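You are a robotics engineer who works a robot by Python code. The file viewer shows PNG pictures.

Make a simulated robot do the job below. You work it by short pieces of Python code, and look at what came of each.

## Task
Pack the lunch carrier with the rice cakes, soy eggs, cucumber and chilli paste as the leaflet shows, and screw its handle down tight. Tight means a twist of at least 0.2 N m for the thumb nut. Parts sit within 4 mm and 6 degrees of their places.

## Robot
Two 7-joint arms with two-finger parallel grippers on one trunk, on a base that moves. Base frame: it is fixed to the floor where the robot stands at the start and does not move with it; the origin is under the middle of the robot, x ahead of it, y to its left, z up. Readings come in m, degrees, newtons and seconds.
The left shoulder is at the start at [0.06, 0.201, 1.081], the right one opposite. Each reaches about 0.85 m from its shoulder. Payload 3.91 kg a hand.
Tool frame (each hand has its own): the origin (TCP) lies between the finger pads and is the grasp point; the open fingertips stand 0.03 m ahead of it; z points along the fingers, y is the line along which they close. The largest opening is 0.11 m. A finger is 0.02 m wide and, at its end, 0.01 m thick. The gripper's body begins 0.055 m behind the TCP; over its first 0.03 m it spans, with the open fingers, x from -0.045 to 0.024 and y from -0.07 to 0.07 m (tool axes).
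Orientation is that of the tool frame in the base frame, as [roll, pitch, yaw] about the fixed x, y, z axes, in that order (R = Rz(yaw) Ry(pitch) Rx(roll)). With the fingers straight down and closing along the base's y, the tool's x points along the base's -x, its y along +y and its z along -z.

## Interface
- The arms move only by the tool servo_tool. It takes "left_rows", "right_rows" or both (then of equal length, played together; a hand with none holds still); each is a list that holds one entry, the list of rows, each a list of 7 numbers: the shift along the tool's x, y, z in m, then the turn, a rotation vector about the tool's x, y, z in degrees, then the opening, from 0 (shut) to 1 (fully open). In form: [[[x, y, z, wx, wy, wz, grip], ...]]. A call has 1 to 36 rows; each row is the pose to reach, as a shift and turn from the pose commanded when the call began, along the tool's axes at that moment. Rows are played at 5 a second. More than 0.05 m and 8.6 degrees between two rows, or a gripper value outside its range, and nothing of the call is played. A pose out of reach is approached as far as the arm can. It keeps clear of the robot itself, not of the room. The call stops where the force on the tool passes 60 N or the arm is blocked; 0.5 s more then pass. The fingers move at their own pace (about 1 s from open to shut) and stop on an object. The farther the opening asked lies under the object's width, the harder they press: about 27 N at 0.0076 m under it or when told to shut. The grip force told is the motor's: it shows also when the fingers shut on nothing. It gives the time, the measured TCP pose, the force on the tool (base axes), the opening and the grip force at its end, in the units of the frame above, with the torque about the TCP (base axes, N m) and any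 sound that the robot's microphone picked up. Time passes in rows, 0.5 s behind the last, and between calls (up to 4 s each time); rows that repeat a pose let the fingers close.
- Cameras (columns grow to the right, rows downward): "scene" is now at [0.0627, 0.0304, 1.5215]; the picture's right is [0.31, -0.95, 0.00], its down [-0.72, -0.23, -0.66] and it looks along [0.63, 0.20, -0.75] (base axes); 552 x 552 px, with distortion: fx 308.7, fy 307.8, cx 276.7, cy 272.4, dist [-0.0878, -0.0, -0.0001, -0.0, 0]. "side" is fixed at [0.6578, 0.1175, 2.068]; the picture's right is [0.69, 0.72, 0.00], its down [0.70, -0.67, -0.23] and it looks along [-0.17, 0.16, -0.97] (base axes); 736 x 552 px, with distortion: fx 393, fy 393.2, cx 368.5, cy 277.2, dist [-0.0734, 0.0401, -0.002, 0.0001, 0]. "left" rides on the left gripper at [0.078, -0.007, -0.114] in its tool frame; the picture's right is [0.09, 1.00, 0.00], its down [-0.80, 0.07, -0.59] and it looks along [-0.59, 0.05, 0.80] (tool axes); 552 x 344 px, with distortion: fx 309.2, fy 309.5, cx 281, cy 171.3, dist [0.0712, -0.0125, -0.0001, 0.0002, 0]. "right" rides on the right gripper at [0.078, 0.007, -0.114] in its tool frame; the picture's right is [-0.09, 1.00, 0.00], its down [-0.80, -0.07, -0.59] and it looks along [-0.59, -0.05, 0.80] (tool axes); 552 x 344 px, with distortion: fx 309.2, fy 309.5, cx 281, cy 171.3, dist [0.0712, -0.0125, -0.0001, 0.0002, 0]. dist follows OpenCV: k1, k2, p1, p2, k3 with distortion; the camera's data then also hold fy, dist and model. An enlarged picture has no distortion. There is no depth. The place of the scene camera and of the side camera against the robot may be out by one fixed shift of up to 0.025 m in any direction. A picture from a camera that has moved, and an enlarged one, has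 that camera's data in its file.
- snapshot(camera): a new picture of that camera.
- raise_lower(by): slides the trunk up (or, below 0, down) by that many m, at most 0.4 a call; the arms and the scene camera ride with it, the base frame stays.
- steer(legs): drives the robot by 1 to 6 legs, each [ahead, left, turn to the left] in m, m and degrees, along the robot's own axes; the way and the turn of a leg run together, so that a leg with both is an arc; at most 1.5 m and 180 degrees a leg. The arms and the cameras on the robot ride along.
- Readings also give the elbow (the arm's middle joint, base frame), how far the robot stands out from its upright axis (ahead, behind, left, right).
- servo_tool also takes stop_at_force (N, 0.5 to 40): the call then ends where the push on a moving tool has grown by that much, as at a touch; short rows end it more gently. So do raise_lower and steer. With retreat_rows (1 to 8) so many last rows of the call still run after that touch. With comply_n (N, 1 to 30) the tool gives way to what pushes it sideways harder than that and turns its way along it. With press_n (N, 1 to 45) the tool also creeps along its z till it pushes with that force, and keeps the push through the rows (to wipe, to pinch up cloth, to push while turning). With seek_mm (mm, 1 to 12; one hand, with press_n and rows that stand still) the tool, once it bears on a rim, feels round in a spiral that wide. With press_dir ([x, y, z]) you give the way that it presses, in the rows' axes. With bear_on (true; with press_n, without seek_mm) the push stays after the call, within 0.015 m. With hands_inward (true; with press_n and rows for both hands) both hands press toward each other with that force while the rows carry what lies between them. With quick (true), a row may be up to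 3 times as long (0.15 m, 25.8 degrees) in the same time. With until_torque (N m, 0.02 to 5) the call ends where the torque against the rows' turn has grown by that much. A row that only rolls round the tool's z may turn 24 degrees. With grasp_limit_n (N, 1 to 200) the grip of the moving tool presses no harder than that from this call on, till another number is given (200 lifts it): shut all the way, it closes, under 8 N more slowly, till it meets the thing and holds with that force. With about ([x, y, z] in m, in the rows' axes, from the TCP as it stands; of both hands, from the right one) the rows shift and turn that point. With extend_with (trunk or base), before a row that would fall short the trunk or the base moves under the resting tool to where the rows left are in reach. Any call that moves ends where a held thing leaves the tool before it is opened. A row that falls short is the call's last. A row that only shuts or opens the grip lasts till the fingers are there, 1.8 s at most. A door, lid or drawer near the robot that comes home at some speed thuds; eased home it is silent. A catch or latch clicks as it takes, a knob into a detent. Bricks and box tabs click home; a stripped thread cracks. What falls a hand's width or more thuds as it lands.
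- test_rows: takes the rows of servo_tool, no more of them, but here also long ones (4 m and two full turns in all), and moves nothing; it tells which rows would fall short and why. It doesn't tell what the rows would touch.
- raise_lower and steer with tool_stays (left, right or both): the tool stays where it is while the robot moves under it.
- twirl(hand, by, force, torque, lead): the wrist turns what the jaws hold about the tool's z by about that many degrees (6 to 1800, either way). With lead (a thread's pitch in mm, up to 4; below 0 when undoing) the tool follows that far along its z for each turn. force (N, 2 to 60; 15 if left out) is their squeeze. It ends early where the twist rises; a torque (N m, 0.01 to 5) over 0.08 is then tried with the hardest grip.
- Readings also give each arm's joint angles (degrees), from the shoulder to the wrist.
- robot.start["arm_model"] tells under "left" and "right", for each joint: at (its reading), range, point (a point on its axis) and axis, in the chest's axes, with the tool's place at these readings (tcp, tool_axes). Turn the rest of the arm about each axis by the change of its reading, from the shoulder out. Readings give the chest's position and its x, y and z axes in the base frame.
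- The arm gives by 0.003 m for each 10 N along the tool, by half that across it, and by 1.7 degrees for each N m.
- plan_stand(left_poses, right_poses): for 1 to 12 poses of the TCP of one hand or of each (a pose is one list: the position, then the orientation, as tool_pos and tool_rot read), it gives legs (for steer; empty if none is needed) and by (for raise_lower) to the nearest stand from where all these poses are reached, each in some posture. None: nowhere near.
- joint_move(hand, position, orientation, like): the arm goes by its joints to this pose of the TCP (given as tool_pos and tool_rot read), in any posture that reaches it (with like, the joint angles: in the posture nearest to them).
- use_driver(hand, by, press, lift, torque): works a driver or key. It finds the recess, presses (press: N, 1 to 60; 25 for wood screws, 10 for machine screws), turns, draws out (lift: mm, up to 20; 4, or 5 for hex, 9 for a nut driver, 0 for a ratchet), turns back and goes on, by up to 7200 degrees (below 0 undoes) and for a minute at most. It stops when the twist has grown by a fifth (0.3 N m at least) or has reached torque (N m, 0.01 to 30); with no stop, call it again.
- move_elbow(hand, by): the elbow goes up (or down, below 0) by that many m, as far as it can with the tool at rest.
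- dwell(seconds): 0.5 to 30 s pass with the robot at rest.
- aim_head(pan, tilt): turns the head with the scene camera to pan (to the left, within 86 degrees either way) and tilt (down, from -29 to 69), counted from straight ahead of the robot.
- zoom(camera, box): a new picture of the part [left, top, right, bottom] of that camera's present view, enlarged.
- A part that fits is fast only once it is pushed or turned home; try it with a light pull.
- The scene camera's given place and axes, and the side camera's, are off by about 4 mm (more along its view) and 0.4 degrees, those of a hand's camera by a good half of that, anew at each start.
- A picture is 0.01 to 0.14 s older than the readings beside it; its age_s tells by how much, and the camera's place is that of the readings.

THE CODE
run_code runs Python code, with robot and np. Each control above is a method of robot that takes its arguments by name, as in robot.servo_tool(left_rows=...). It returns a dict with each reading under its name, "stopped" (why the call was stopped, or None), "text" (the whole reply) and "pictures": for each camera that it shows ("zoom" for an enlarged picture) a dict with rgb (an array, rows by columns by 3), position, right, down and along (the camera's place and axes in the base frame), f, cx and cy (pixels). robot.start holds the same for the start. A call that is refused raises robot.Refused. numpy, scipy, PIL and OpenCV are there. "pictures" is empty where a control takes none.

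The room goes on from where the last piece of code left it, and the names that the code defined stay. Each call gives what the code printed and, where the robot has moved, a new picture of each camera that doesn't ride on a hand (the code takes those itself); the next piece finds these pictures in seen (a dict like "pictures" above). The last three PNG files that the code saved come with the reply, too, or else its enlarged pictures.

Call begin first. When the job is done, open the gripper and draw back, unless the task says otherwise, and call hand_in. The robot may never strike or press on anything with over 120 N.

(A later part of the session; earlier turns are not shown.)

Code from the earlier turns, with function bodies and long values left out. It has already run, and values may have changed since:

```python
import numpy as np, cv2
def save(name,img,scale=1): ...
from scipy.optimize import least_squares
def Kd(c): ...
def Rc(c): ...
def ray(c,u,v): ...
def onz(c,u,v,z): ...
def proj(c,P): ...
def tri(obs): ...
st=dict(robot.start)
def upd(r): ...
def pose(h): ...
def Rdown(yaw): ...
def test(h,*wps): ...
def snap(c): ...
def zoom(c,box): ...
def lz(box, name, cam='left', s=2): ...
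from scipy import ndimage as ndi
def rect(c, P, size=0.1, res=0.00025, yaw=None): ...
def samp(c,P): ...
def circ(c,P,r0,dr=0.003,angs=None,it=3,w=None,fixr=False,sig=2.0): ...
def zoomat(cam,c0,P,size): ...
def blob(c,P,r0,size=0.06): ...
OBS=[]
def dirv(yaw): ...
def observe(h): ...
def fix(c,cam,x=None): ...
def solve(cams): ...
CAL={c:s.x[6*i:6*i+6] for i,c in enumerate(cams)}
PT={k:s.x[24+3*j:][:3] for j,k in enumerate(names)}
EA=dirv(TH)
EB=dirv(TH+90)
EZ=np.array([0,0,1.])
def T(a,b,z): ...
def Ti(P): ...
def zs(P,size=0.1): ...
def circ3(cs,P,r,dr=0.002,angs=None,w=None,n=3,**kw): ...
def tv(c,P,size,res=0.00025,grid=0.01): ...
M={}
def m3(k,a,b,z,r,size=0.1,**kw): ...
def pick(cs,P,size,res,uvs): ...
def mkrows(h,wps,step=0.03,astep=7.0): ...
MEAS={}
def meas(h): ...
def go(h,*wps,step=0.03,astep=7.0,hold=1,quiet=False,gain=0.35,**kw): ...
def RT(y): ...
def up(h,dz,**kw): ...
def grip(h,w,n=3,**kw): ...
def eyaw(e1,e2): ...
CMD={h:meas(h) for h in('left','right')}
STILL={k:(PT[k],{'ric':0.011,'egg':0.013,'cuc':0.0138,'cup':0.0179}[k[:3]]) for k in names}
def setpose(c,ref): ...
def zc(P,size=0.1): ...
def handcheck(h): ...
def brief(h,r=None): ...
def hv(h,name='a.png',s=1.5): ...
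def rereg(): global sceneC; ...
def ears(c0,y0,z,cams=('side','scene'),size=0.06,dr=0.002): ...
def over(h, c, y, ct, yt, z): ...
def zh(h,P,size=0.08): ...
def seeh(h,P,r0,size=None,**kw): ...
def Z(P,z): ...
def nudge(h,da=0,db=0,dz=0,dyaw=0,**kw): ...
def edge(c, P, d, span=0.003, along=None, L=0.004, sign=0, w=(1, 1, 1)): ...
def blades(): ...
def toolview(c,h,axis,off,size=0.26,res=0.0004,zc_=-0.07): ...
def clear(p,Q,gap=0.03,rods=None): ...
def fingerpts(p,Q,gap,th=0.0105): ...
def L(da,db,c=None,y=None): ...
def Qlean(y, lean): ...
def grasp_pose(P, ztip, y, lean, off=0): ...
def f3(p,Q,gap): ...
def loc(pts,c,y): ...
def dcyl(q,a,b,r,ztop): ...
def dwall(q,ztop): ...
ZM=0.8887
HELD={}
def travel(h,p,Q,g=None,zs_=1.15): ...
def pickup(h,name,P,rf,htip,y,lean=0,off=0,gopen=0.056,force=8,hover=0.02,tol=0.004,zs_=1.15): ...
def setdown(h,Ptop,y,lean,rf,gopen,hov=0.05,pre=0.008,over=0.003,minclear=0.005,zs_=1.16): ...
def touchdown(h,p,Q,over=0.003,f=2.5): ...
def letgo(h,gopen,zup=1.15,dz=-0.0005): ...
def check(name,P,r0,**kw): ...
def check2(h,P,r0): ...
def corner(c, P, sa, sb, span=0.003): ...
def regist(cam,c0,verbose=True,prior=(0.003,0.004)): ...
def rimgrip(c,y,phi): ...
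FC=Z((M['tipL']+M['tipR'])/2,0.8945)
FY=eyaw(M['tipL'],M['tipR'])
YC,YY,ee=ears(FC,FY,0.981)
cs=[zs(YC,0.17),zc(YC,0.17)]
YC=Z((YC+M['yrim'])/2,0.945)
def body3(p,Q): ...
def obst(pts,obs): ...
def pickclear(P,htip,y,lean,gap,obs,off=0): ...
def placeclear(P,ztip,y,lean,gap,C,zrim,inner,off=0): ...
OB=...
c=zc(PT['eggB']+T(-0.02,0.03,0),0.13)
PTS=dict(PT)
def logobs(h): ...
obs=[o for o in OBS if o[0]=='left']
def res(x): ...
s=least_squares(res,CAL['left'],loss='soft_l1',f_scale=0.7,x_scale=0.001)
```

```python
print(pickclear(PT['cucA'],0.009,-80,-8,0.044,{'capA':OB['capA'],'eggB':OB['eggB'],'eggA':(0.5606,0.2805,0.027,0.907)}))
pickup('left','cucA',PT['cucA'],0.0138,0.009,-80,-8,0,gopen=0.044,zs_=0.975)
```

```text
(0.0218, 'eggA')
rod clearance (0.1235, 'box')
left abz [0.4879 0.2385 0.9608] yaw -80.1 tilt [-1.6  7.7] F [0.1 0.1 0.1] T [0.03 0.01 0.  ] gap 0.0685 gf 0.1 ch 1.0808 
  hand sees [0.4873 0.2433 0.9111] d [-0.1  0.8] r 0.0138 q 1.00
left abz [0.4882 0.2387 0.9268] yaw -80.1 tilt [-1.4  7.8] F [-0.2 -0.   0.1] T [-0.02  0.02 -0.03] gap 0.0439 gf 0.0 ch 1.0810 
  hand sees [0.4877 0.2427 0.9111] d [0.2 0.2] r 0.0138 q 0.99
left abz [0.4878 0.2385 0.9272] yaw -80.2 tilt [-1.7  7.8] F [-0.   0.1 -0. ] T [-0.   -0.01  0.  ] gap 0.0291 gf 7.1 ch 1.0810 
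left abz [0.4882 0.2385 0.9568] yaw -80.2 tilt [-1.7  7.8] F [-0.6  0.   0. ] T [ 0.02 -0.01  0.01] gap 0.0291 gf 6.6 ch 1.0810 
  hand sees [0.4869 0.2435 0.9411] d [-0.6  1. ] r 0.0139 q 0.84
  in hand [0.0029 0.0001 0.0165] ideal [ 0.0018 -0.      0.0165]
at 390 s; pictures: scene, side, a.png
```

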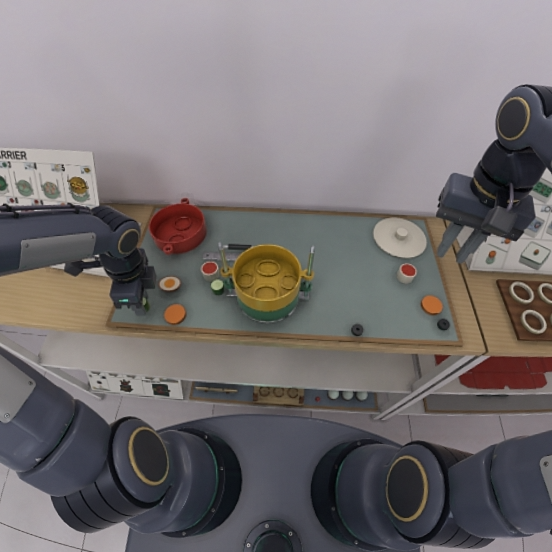

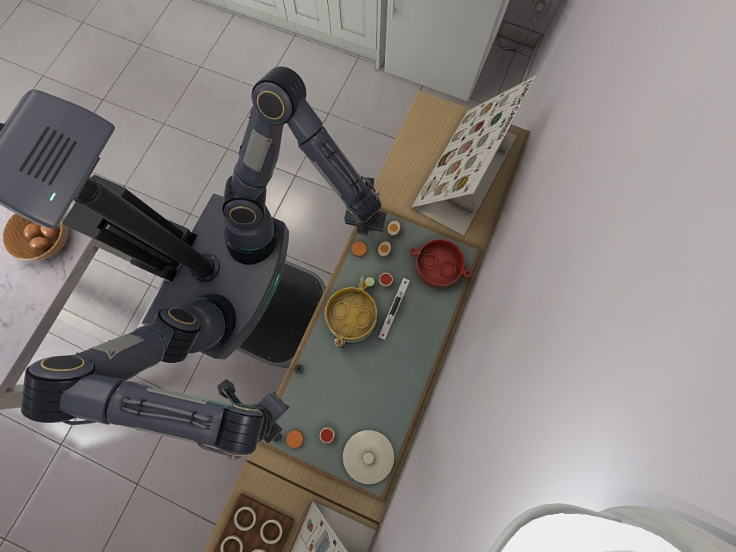

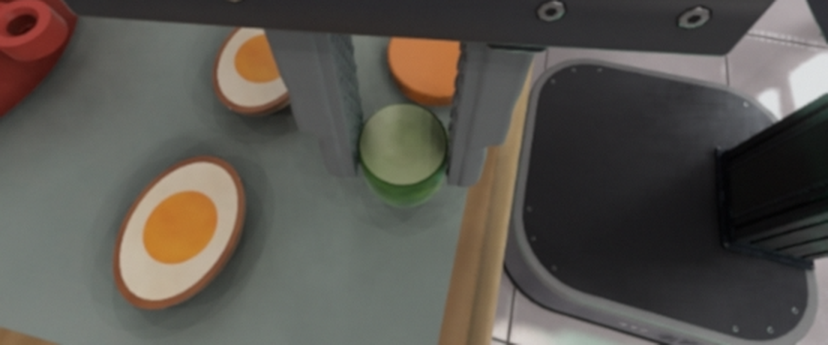

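```python
assert 0.026<st['left_finger_gap']<0.032
RL=Z(L(0,0.047,YC,YY),0.950); RR=Z(L(0,-0.047,YC,YY),0.950)
Pt=Z(RL,0.945+0.0224)
p,Q=setdown('left',Pt,-89,-8,0.0138,0.035,pre=0.010)
rereg(); P=Pt+[0,0,0.010]; d=check2('left',P,0.0138)
save('a.png',np.hstack([tv(c,P,0.07,0.00015,0.005) for c in [zs(P,0.09),zc(P,0.09),zh('left',P,0.09)]]))
save('c.png',np.hstack([tv(c,RL,0.07,0.00015,0.005) for c in [zs(P,0.09),zc(P,0.09),zh('left',P,0.09)]]))
hv('left','b.png'); print(Ti(Pt))
```

```text
rod clearance (0.0202, 'cam')
left abz [0.5538 0.0147 1.0321] yaw -89.1 tilt [0.3 7.7] F [ 0.9 -0.1  0.2] T [-0.04  0.02  0.02] gap 0.0291 gf 6.5 ch 1.0812 
left abz [0.5528 0.0145 0.9936] yaw -88.9 tilt [-0.1  7.8] F [ 0.1 -0.   0. ] T [0.04 0.04 0.02] gap 0.0291 gf 6.9 ch 1.0812 
  hand sees [0.5531 0.0186 0.9774] d [-0.5 -1.4] r 0.0142 q 0.88
reg 13 shift [ 0.9 -1.2 -0.3] rms 0.17
   hand [-0.5 -1.4]
[0.5536 0.0199 0.9674]
at 403 s; pictures: scene, side, a.png, c.png, b.png
```

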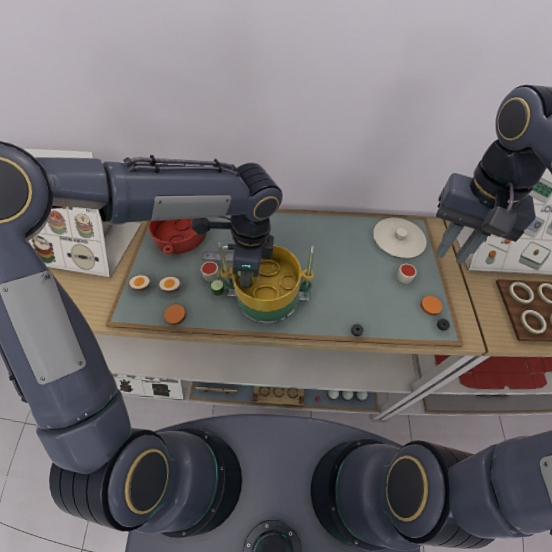

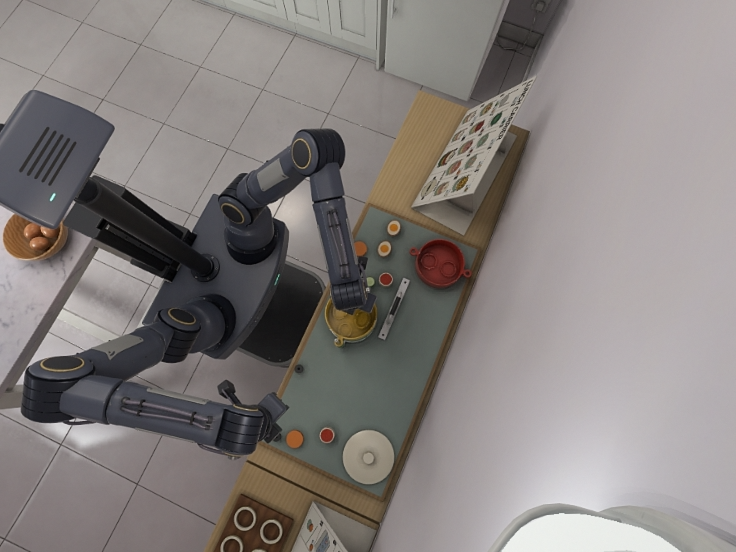

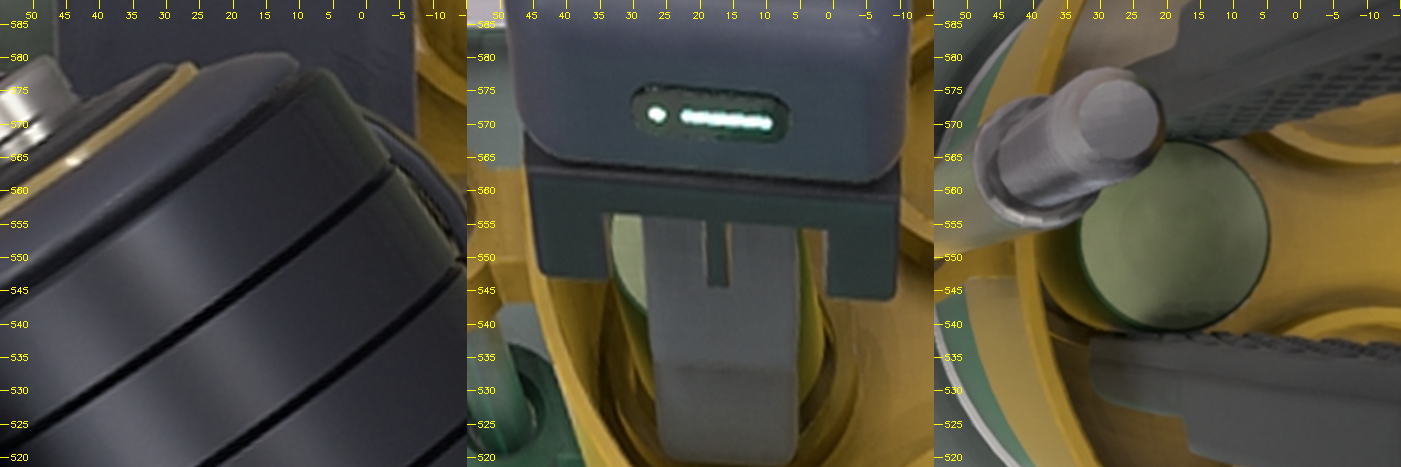

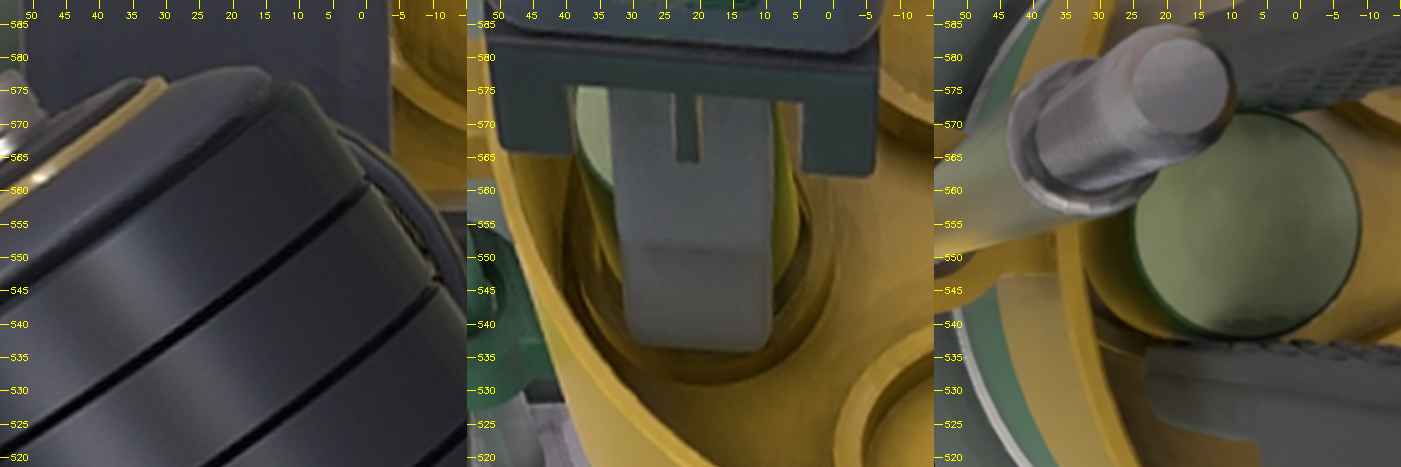

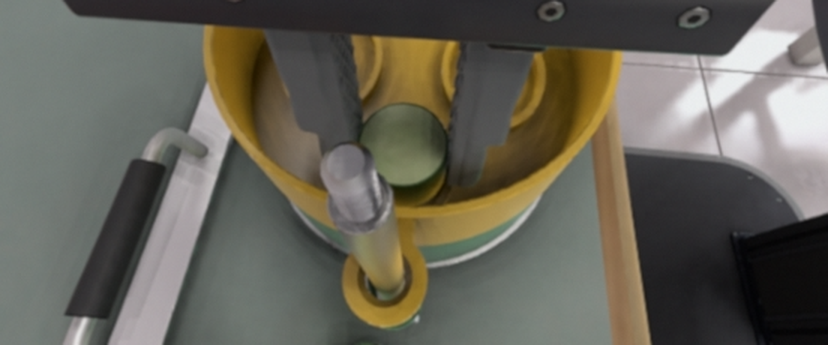

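```python
p2=Z(CMD['left'][0]+T(0.0004,0.0004,0),p[2])
go('left',(p2+[0,0,0.008],CMD['left'][1]),gain=0)
r=touchdown('left',p2,CMD['left'][1]); hv('left')
```

```text
left abz [0.5538 0.0148 0.9913] yaw -88.9 tilt [-0.1  7.8] F [ 0.  -1.   0.1] T [ 0.01 -0.04 -0.04] gap 0.0291 gf 6.8 ch 1.0812 
left abz [0.5548 0.0147 0.9835] yaw -88.9 tilt [-0.1  7.8] F [-0.2 -0.1 -0.2] T [ 0.02  0.01 -0.02] gap 0.0291 gf 6.6 ch 1.0812 STOP stopped in row 10 (left hand): the force on the tool changed by as much as was asked; the commanded pose now lies on the row's line, as far along as the tool got
  rest 0.1 mm above plan touched
at 406 s; pictures: scene, side, a.png
```

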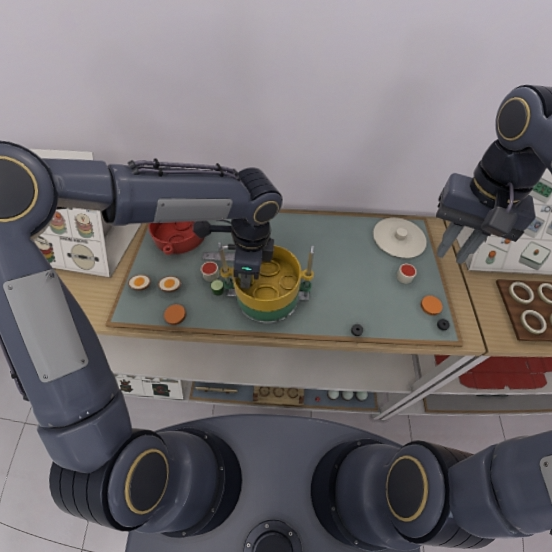

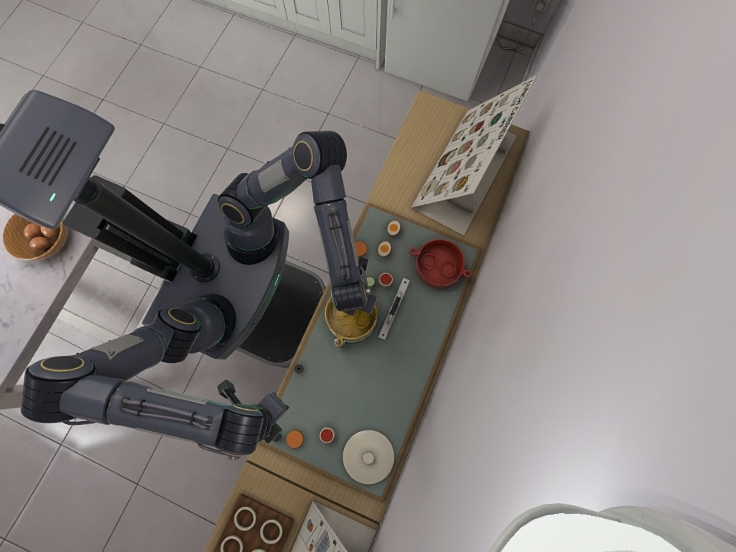

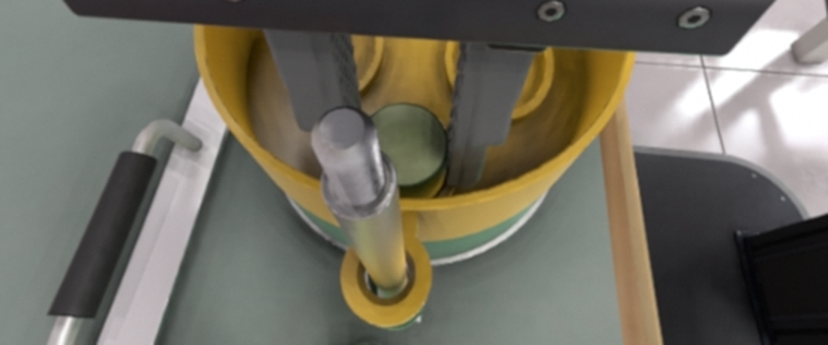

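```python
letgo('left',0.035)
p,Q=grasp_pose(PT['cucB'],ZM+0.010,-130,20)
travel('left',p+[0,0,0.1],Q,0.040/0.11)
rereg(); check('cucL',Pt,0.0138)
print(min((obst(np.vstack([f3(p+[0,0,d],Q,0.04),body3(p+[0,0,d],Q)]),OB),d) for d in np.arange(0,0.15,0.01)))
pickup('left','cucB',PT['cucB'],0.0138,0.010,-130,20,0,gopen=0.040,hover=0.03)
```

```text
left abz [0.5539 0.0147 0.9827] yaw -88.9 tilt [-0.2  8.2] F [-0.1 -0.1  0.5] T [ 0.02 -0.01  0.01] gap 0.0354 gf 0.1 ch 1.0812 
left abz [0.5551 0.013  1.1507] yaw -88.9 tilt [-0.2  8.2] F [-0.3  0.6  0.1] T [0.03 0.02 0.  ] gap 0.0354 gf 0.1 ch 1.0811 
reg 14 shift [-0.6  0.5  0.6] rms 0.19
cucL [0.5535 0.0193 0.9683] err mm [-0.2 -0.6  0.9] [(0.0139, 1.0), (0.0138, 1.0)] 0.06
((0.0081, 'cupA'), np.float64(0.0))
rod clearance (0.0106, 'box')
left abz [0.5673 0.0997 0.9692] yaw -130.4 tilt [-12.8 -14.9] F [ 0.1 -0.1 -0.1] T [ 0.02 -0.04  0.03] gap 0.0399 gf 0.0 ch 1.0808 
  hand sees [0.5604 0.0911 0.9111] d [-0.2  0.7] r 0.0139 q 1.00
left abz [0.567  0.098  0.9265] yaw -129.9 tilt [-12.8 -15. ] F [-0.7 -0.3  0.9] T [-0.02 -0.02  0.02] gap 0.0399 gf 0.1 ch 1.0808 
  hand sees [0.5604 0.0914 0.9111] d [-0.2  0.9] r 0.0137 q 1.00
left abz [0.5678 0.0986 0.9278] yaw -129.8 tilt [-12.5 -15.1] F [ 0.3 -0.   1.4] T [-0.04 -0.02  0.03] gap 0.0293 gf 6.7 ch 1.0808 
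left abz [0.5667 0.0991 0.9568] yaw -129.9 tilt [-12.6 -15. ] F [0.3 0.2 0.2] T [-0.01 -0.01  0.  ] gap 0.0293 gf 7.1 ch 1.0808 
  hand sees [0.561  0.092  0.9411] d [0.3 1.5] r 0.0138 q 1.00
  in hand [-0.0033 -0.0004  0.0179] ideal [-0.0041  0.      0.0182]
at 424 s; pictures: scene, side, a.png
```

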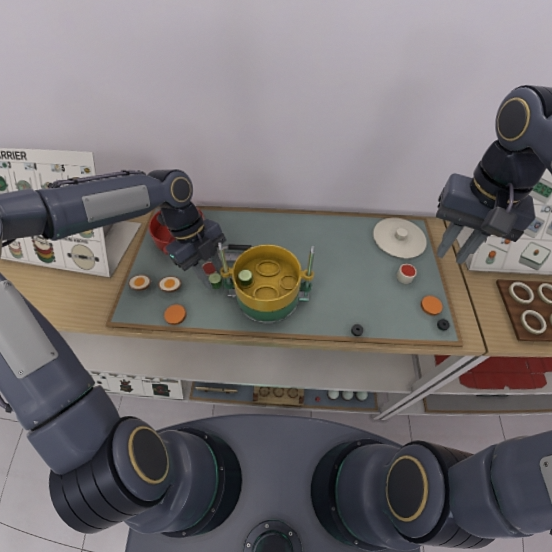

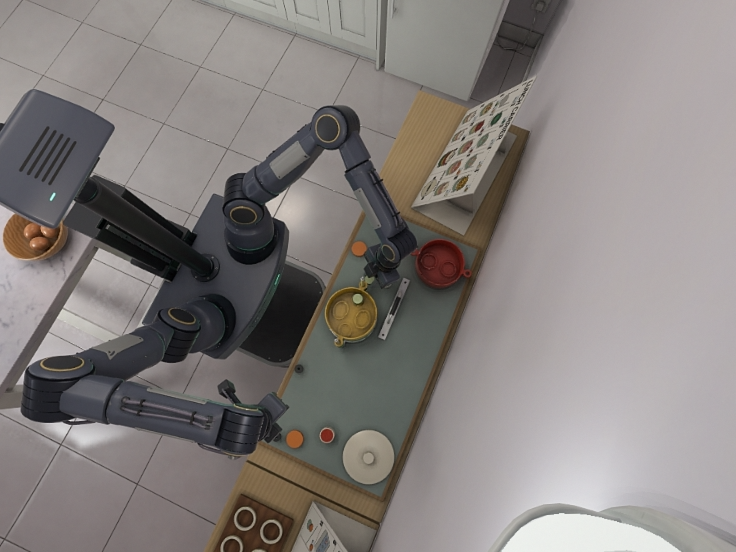

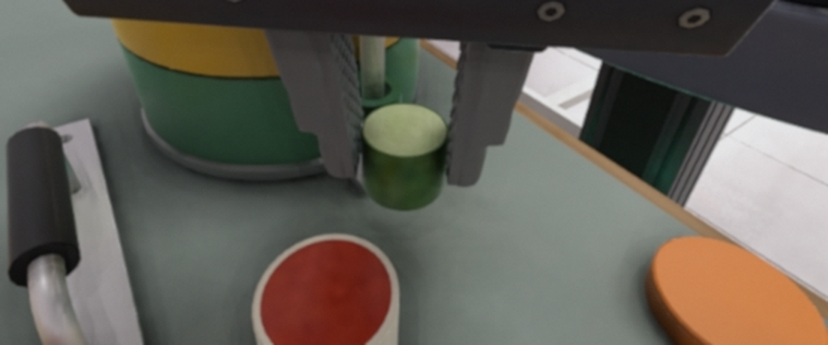

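```python
go('left',(CMD['left'][0]+T(0.0,0.015,0.03),),step=0.008,quiet=True)
Pm=T(0.495,0.25,0.9111)
p,Q=setdown('left',Pm,-60,20,0.0138,0.044,hov=0.03)
touchdown('left',p,Q); letgo('left',0.044,zup=1.0)
go('left',(T(0.46,0.29,1.04),Qlean(-10,0)),step=0.015,astep=6,hold=2)
rereg(); Pm=check('cucB',Pm,0.0138); Pm[2]=0.9111
pickup('left','cucB',Pm,0.0138,0.009,10,-8,0,gopen=0.044,zs_=1.0)
```

```text
rod clearance (0.1761, 'box')
left abz [0.4912 0.2582 0.9569] yaw -59.9 tilt [  9.7 -16.8] F [-0.5  0.  -0.4] T [0.   0.   0.02] gap 0.0293 gf 7.3 ch 1.0810 
left abz [0.4912 0.2575 0.9343] yaw -60.0 tilt [ 10.  -16.9] F [ 0.4 -0.  -0.7] T [ 0.01 -0.01  0.02] gap 0.0293 gf 6.6 ch 1.0810 
  hand sees [0.4963 0.2503 0.9191] d [1.3 0.3] r 0.0136 q 0.98
left abz [0.4907 0.2584 0.9281] yaw -60.0 tilt [  9.4 -16.9] F [-0.2 -0.   0.5] T [ 0.03  0.03 -0.01] gap 0.0293 gf 7.1 ch 1.0809 STOP stopped in row 10 (left hand): the force on the tool changed by as much as was asked; the commanded pose now lies on the row's line, as far along as the tool got
  rest 1.3 mm above plan touched
left abz [0.4905 0.2581 0.9279] yaw -59.9 tilt [  9.5 -16.9] F [-0.1  0.3  0.7] T [-0.01 -0.04  0.  ] gap 0.0444 gf 0.1 ch 1.0810 
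left abz [0.4892 0.2582 1.0002] yaw -60.0 tilt [  9.4 -16.9] F [-0.3  0.2 -0.1] T [ 0.01 -0.02  0.04] gap 0.0444 gf 0.0 ch 1.0810 
left abz [0.4593 0.2907 1.0397] yaw -10.0 tilt [ 0.4 -0.2] F [-0.4 -0.   0.2] T [-0.01  0.    0.01] gap 0.0444 gf 0.1 ch 1.0810 
reg 13 shift [-0.6  0.1 -0.8] rms 0.18
cucB [0.4946 0.2494 0.9112] err mm [-0.4 -0.6  0.1] [(0.0138, 1.0), (0.0138, 1.0)] 0.04
rod clearance (0.137, 'body')
left abz [0.4987 0.2509 0.9601] yaw 10.0 tilt [-7.7 -1. ] F [-0.2  0.2 -0.2] T [-0.01  0.    0.05] gap 0.0444 gf 0.1 ch 1.0808 
  hand sees [0.4957 0.2503 0.9111] d [1.1 0.9] r 0.0138 q 1.00
left abz [0.4994 0.2494 0.9268] yaw 9.9 tilt [-7.7 -1.6] F [0.3 0.2 0. ] T [-0.01 -0.01 -0.02] gap 0.0444 gf 0.0 ch 1.0808 
  hand sees [0.4949 0.2504 0.9111] d [0.3 1. ] r 0.0138 q 1.00
left abz [0.4987 0.2507 0.9281] yaw 9.9 tilt [-7.9 -1.5] F [ 0.  -0.3  1.1] T [-0.02 -0.   -0.01] gap 0.029 gf 7.1 ch 1.0808 
left abz [0.4992 0.2497 0.9566] yaw 9.9 tilt [-7.9 -1.5] F [-0.1  0.3  0.4] T [ 0.   -0.02 -0.01] gap 0.029 gf 6.8 ch 1.0808 
  hand sees [0.4948 0.2489 0.9411] d [ 0.2 -0.5] r 0.0137 q 1.00
  in hand [ 0.0028 -0.0009  0.0164] ideal [0.0021 0.0003 0.0165]
at 459 s; pictures: scene, side, a.png
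```

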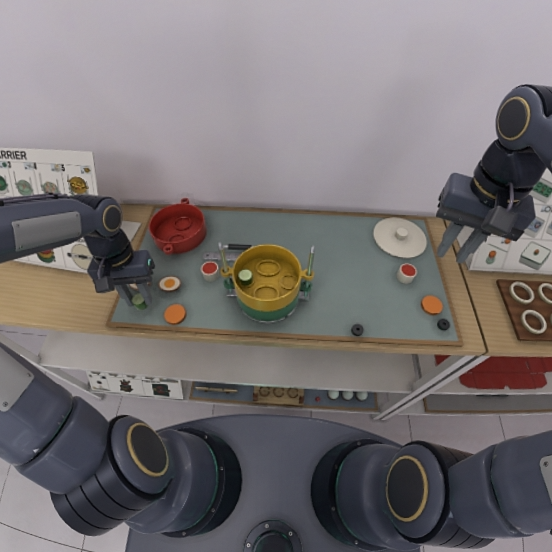

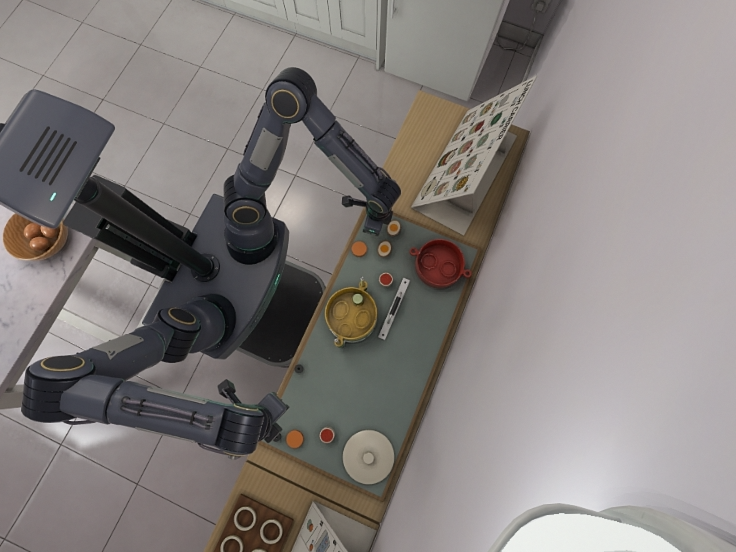

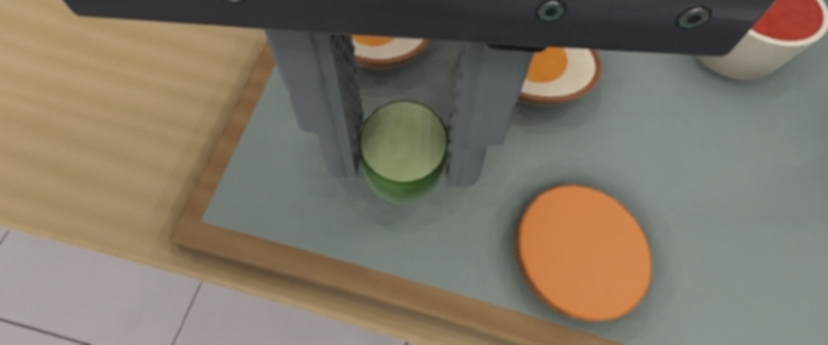

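```python
HELD['left']=np.array([0.0023,-0.0001,0.0165])
Pt=Z(RR,0.9678)
p,Q=setdown('left',Pt,91,-8,0.0138,0.035,pre=0.010)
rereg(); P=Pt+[0,0,0.010]; d=check2('left',P,0.0138)
save('a.png',np.hstack([tv(c,P,0.07,0.00015,0.005) for c in [zs(P,0.09),zc(P,0.09),zh('left',P,0.09)]]))
hv('left','b.png'); print(Ti(Pt)); seeh('left',Z(RL,0.9683)+T(-0.0002,-0.0006,0),0.0138)
```

```text
rod clearance (0.0205, 'cam')
left abz [ 0.5542 -0.0701  1.0339] yaw 91.0 tilt [ 0.2 -8.1] F [-0.1 -0.2  0.3] T [0.   0.01 0.  ] gap 0.029 gf 6.3 ch 1.0818 
left abz [ 0.5546 -0.0699  0.994 ] yaw 91.2 tilt [ 0.2 -8.1] F [-0.1  0.5 -0.5] T [-0.02  0.04  0.01] gap 0.029 gf 6.3 ch 1.0814 
  hand sees [ 0.5549 -0.0731  0.9778] d [-0.4  0.9] r 0.0140 q 0.94
reg 12 shift [ 0.6 -1.5  0.4] rms 0.19
   hand [-0.3  0.9]
[ 0.5552 -0.074   0.9678]
  hand sees [0.5634 0.0098 0.9683] d [ 9.9 -9.6] r 0.0141 q 0.59
at 473 s; pictures: scene, side, a.png, b.png
```

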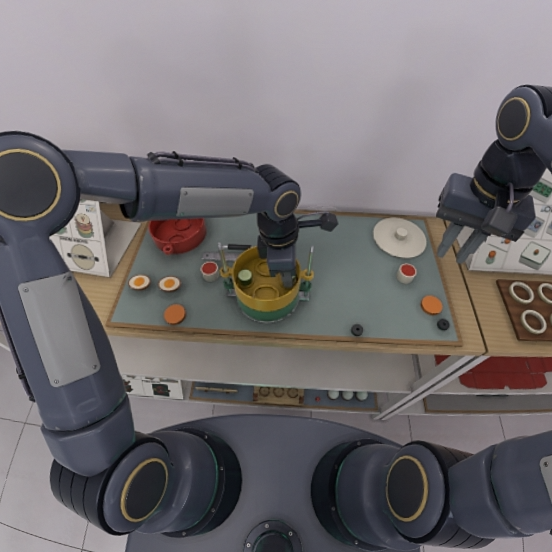

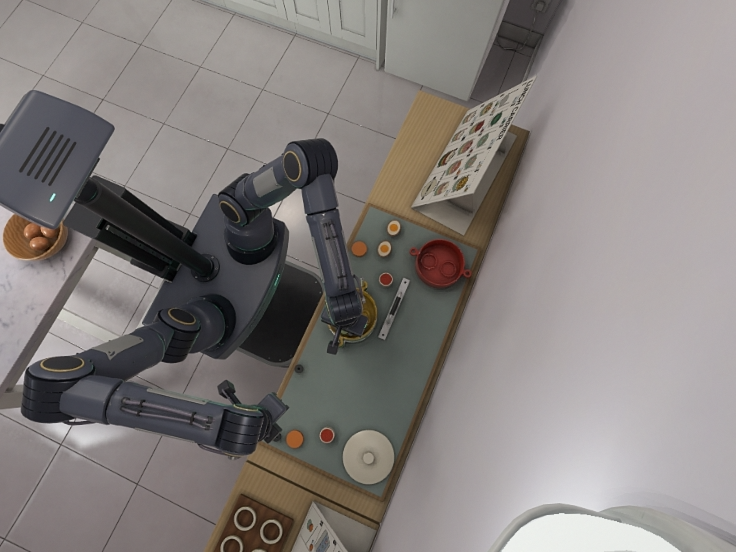

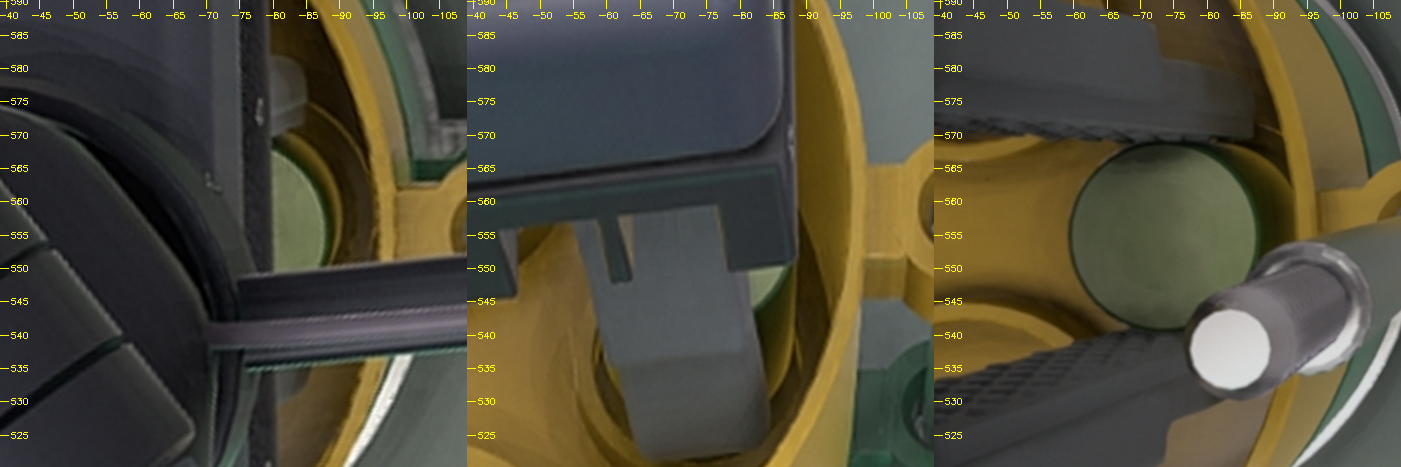

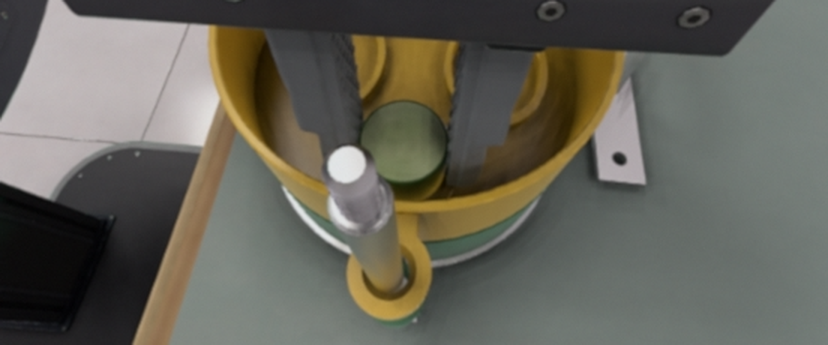

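```python
p2=Z(CMD['left'][0]+T(0.0002,0,0),p[2])
r=touchdown('left',p2,CMD['left'][1])
assert r['stopped'] and MEAS['left'][0][2]-p[2]<0.002
letgo('left',0.035)
go('left',(T(0.44,0.24,1.15),RT(0)),step=0.025,astep=6.5)
rereg(); check('cucR',Pt,0.0138)
def ellipse(c,P,ra=0.0245,rb=0.0188,y0=0,dr=0.002):
    # ra along b (major), rb along a; fits the white's edge
    x=np.array([*Ti(P)[:2],ra,rb,np.radians(y0)])
    for it in range(3):
        t=np.radians(np.arange(0,360,4)); cy,sy=np.cos(x[4]),np.sin(x[4])
        la,lb=x[3]*np.cos(t),x[2]*np.sin(t); da,db=cy*la-sy*lb,sy*la+cy*lb; n=np.hypot(da,db)
        rr=np.arange(-dr,dr,0.0001); A=x[0]+da[:,None]*(1+rr/n[:,None]); B=x[1]+db[:,None]*(1+rr/n[:,None])
        v=samp(c,A[...,None]*EA+B[...,None]*EB+P[2]*EZ)@np.array([0.,1,1]); i=ndi.gaussian_filter1d(v,2,axis=1,order=1,mode='nearest').argmin(1)
        pa,pb=A[np.arange(len(t)),i],B[np.arange(len(t)),i]
        def f(x):
            cy,sy=np.cos(x[4]),np.sin(x[4]); u=cy*(pa-x[0])+sy*(pb-x[1]); w=-sy*(pa-x[0])+cy*(pb-x[1]); return (np.hypot(u/x[3],w/x[2])-1)*0.02
        s=least_squares(f,x,loss='cauchy',f_scale=0.0003,x_scale=[1e-3]*4+[0.05]); x=s.x
    print('  ellipse',x[:4],'yaw %.1f'%np.degrees(x[4]),'q %.2f'%np.mean(abs(s.fun)<0.0005)); return T(x[0],x[1],P[2]),np.degrees(x[4])
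EY={}
for k in('eggA','eggB'):
    check(k,PT[k],0.013); _,EY[k]=ellipse(zs(PT[k]),PT[k]); ellipse(zc(PT[k]),PT[k])
save('c.png',np.hstack([tv(c,Z(YC,0.9678),0.16,0.0003,0.01) for c in [zs(YC,0.17),zc(YC,0.17)]]))
```

```text
left abz [ 0.5542 -0.0695  0.9848] yaw 91.2 tilt [ 0.2 -8.2] F [-0.8 -0.5 -0.1] T [-0.   -0.03 -0.02] gap 0.029 gf 6.8 ch 1.0814 STOP stopped in row 12 (left hand): the force on the tool changed by as much as was asked; the commanded pose now lies on the row's line, as far along as the tool got
  rest 1.0 mm above plan touched
left abz [ 0.556  -0.0689  0.9836] yaw 90.6 tilt [ 0.2 -8.1] F [-0.2 -0.2  0.5] T [-0.02  0.02  0.  ] gap 0.035 gf 0.1 ch 1.0814 
left abz [ 0.555  -0.0703  1.1507] yaw 90.6 tilt [ 0.2 -8.1] F [ 0.3 -0.5 -0.2] T [0.02 0.05 0.  ] gap 0.035 gf 0.0 ch 1.0817 
left abz [0.4413 0.2394 1.1506] yaw 0.0 tilt [0.2 0.4] F [-0.3  0.1  0.4] T [-0.02  0.03  0.05] gap 0.035 gf 0.1 ch 1.0814 
reg 13 shift [-0.2  1.4 -0.8] rms 0.19
cucR [ 0.5562 -0.0735  0.9685] err mm [1.  0.5 0.7] [(0.0139, 1.0), (0.0138, 1.0)] 0.16
eggA [0.5608 0.2803 0.9069] err mm [ 0.2 -0.2  0.6] [(0.0129, 1.0), (0.013, 1.0)] 0.08
  ellipse [0.5607 0.2804 0.0244 0.0189] yaw -0.2 q 1.00
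  ellipse [0.5611 0.2807 0.0244 0.0189] yaw -0.0 q 1.00
eggB [0.5607 0.2054 0.9069] err mm [ 0.  -0.1  0.6] [(0.0129, 1.0), (0.0129, 1.0)] 0.07
  ellipse [0.5607 0.2055 0.0243 0.0189] yaw -0.1 q 1.00
  ellipse [0.561  0.2057 0.0243 0.0189] yaw -0.2 q 1.00
at 486 s; pictures: scene, side, c.png
```

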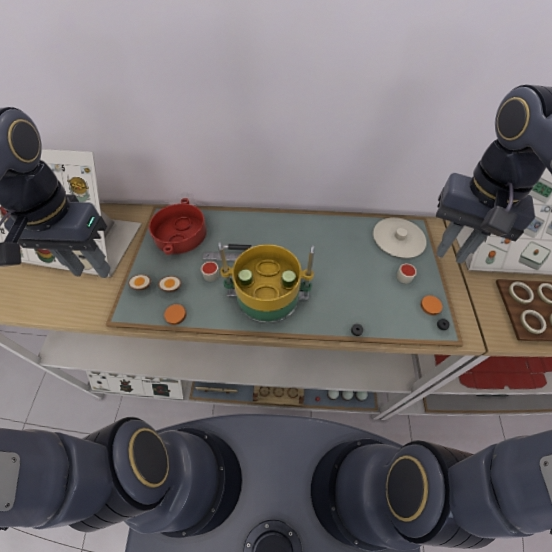

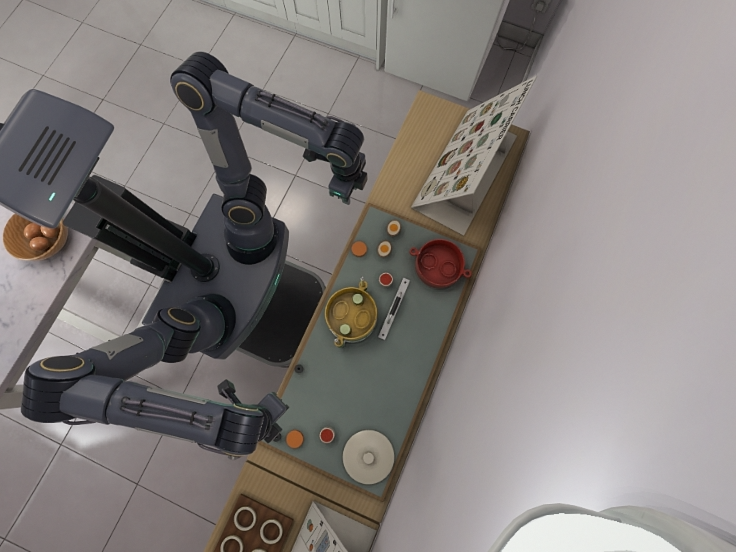

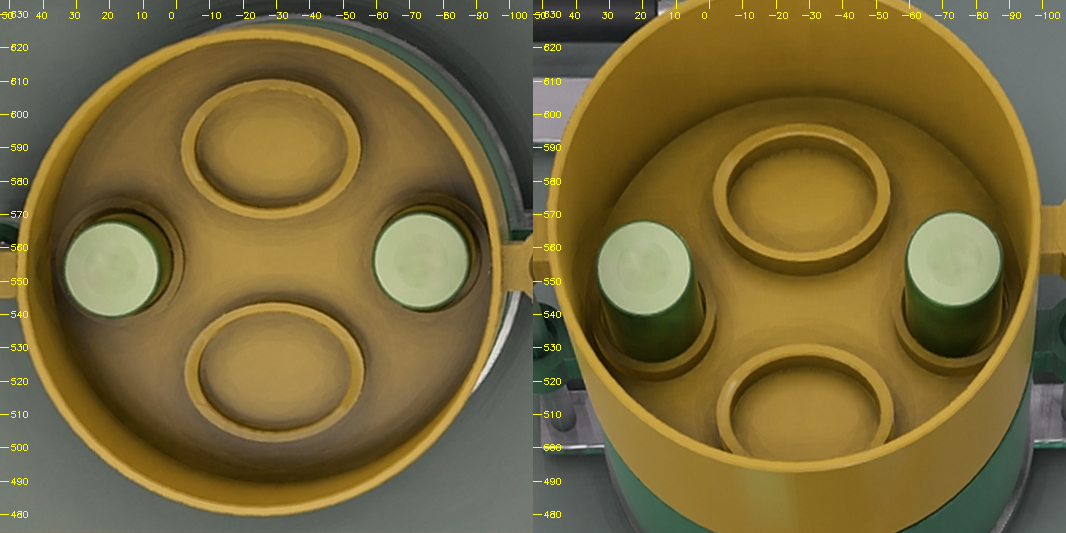

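```python
EF=Z(L(0.034,0,YC,YY),0.9515); EN=Z(L(-0.034,0,YC,YY),0.9515)
inner={'cL':(0.5535,0.0193,0.015,0.969),'cR':(0.5562,-0.0735,0.015,0.969)}
print(placeclear(EF,0.954,1,0,0.061,YC,0.9858,inner),placeclear(EN,0.954,1,0,0.061,YC,0.9858,inner))
pickup('left','eggB',PT['eggB'],0.013,0.009,0,0,0,gopen=0.064,force=6)
p=MEAS['left'][0]; P=PT['eggB']+[0,0,0.03]
rereg(); ellipse(zh('left',P,0.08),P); save('b.png',zc(P,0.14)['rgb'],1.5)
```

```text
(0.0065, 'wall') (0.0065, 'wall')
rod clearance (0.086, 'body')
left abz [0.561  0.2051 0.9555] yaw 0.0 tilt [-0.1 -0.1] F [ 0.1  0.  -0.3] T [-0.04  0.05  0.03] gap 0.0639 gf 0.0 ch 1.0812 
  hand sees [0.562  0.2055 0.9063] d [ 1.3 -0.1] r 0.0130 q 1.00
left abz [0.56   0.2054 0.9283] yaw 0.0 tilt [-0.1 -0.1] F [0.5 0.5 0.2] T [-0.02  0.01 -0.01] gap 0.0639 gf 0.0 ch 1.0812 
  hand sees [0.5604 0.2049 0.9063] d [-0.3 -0.6] r 0.0130 q 1.00
left abz [0.56   0.2051 0.9284] yaw 0.0 tilt [-0.1 -0.1] F [-0.2  0.1  0.4] T [-0.02  0.02 -0.02] gap 0.0532 gf 4.0 ch 1.0812 
left abz [0.5608 0.2058 0.9582] yaw 0.0 tilt [-0.1 -0.1] F [-0.2  0.2 -0.1] T [0.   0.01 0.01] gap 0.0532 gf 4.1 ch 1.0812 
  hand sees [0.5604 0.2059 0.9363] d [-0.3  0.3] r 0.0129 q 1.00
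  in hand [ 0.     -0.      0.0217] ideal [-0.0003  0.0001  0.0216]
reg 11 shift [-1.4 -1.5  0.8] rms 0.19
  ellipse [0.5603 0.2059 0.0243 0.0188] yaw 0.1 q 1.00
at 497 s; pictures: scene, side, a.png, b.png
```

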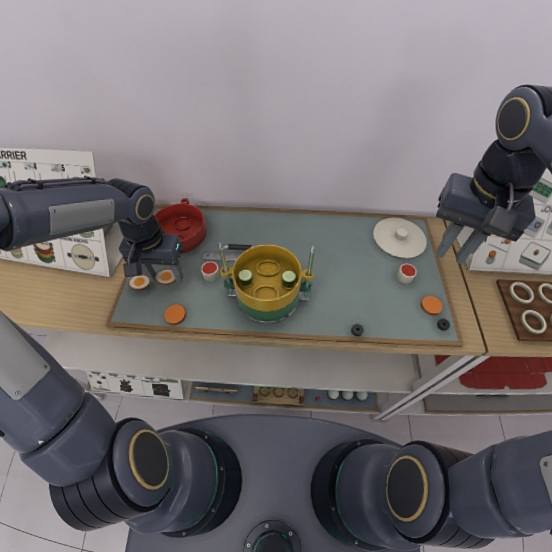

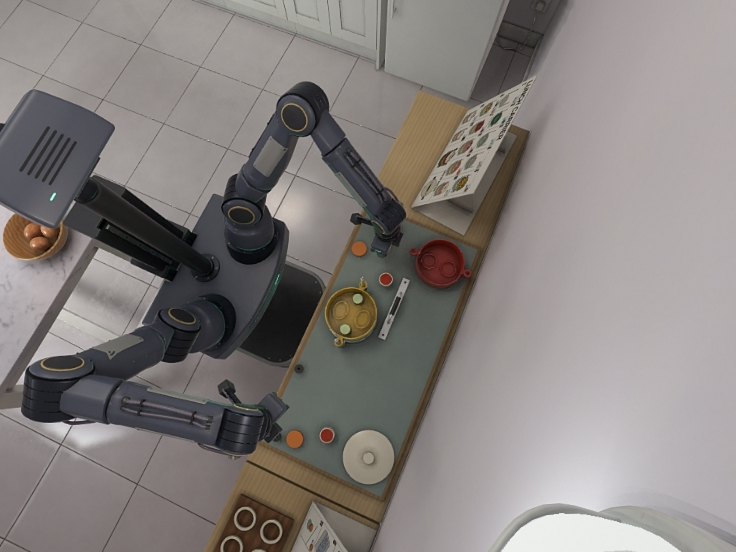

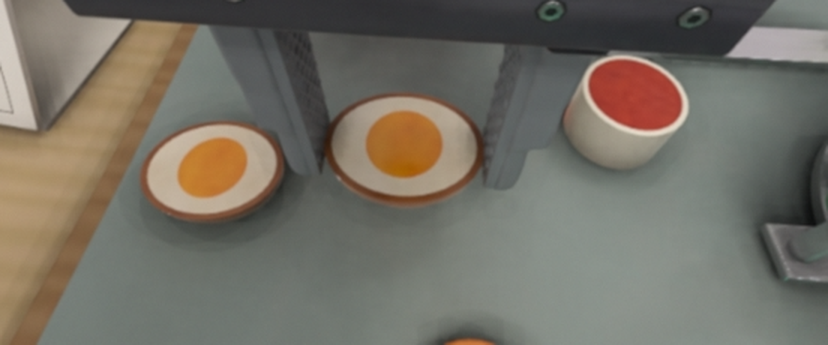

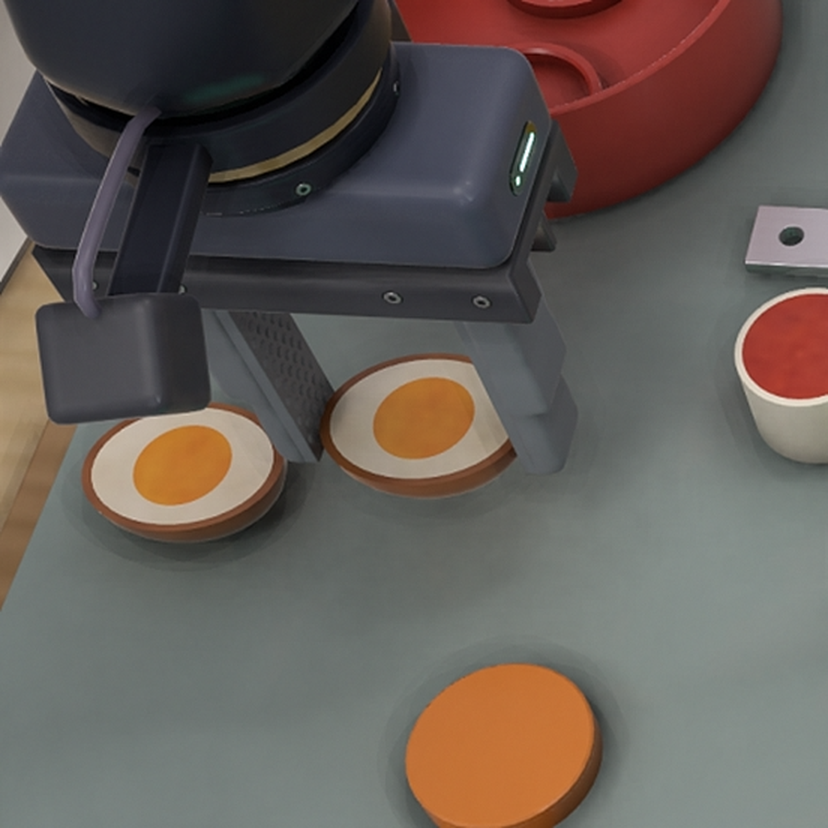

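```python
Pt=Z(EF,0.9455+0.0176)
p,Q=setdown('left',Pt,1,0,0.013,0.061,pre=0.008)
rereg(); P=Pt+[0,0,0.008]; d=check2('left',P,0.013); ellipse(zh('left',P,0.08),P)
save('a.png',np.hstack([tv(c,P,0.08,0.00017,0.005) for c in [zs(P,0.09),zc(P,0.09),zh('left',P,0.09)]]))
hv('left','b.png'); print(Ti(Pt))
```

```text
rod clearance (0.0274, 'body')
left abz [ 0.5888 -0.0261  1.0349] yaw 1.1 tilt [0.2 0.2] F [ 0.8 -0.6  0.1] T [ 0.01 -0.01 -0.01] gap 0.0532 gf 3.6 ch 1.0808 
left abz [ 0.5886 -0.0264  0.9923] yaw 1.2 tilt [ 0.  -0.1] F [-0.2 -0.5 -0.4] T [-0.01  0.03  0.  ] gap 0.0532 gf 3.4 ch 1.0808 
  hand sees [ 0.5884 -0.0262  0.9711] d [-0.1  0.2] r 0.0128 q 1.00
reg 11 shift [ 1.5 -0.2 -0.5] rms 0.19
   scene [0.4 0. ]   hand [-0.1  0.2]
  ellipse [ 0.5883 -0.0263  0.0241  0.0187] yaw 1.3 q 1.00
[ 0.5884 -0.0265  0.9631]
at 510 s; pictures: scene, side, a.png, b.png
```

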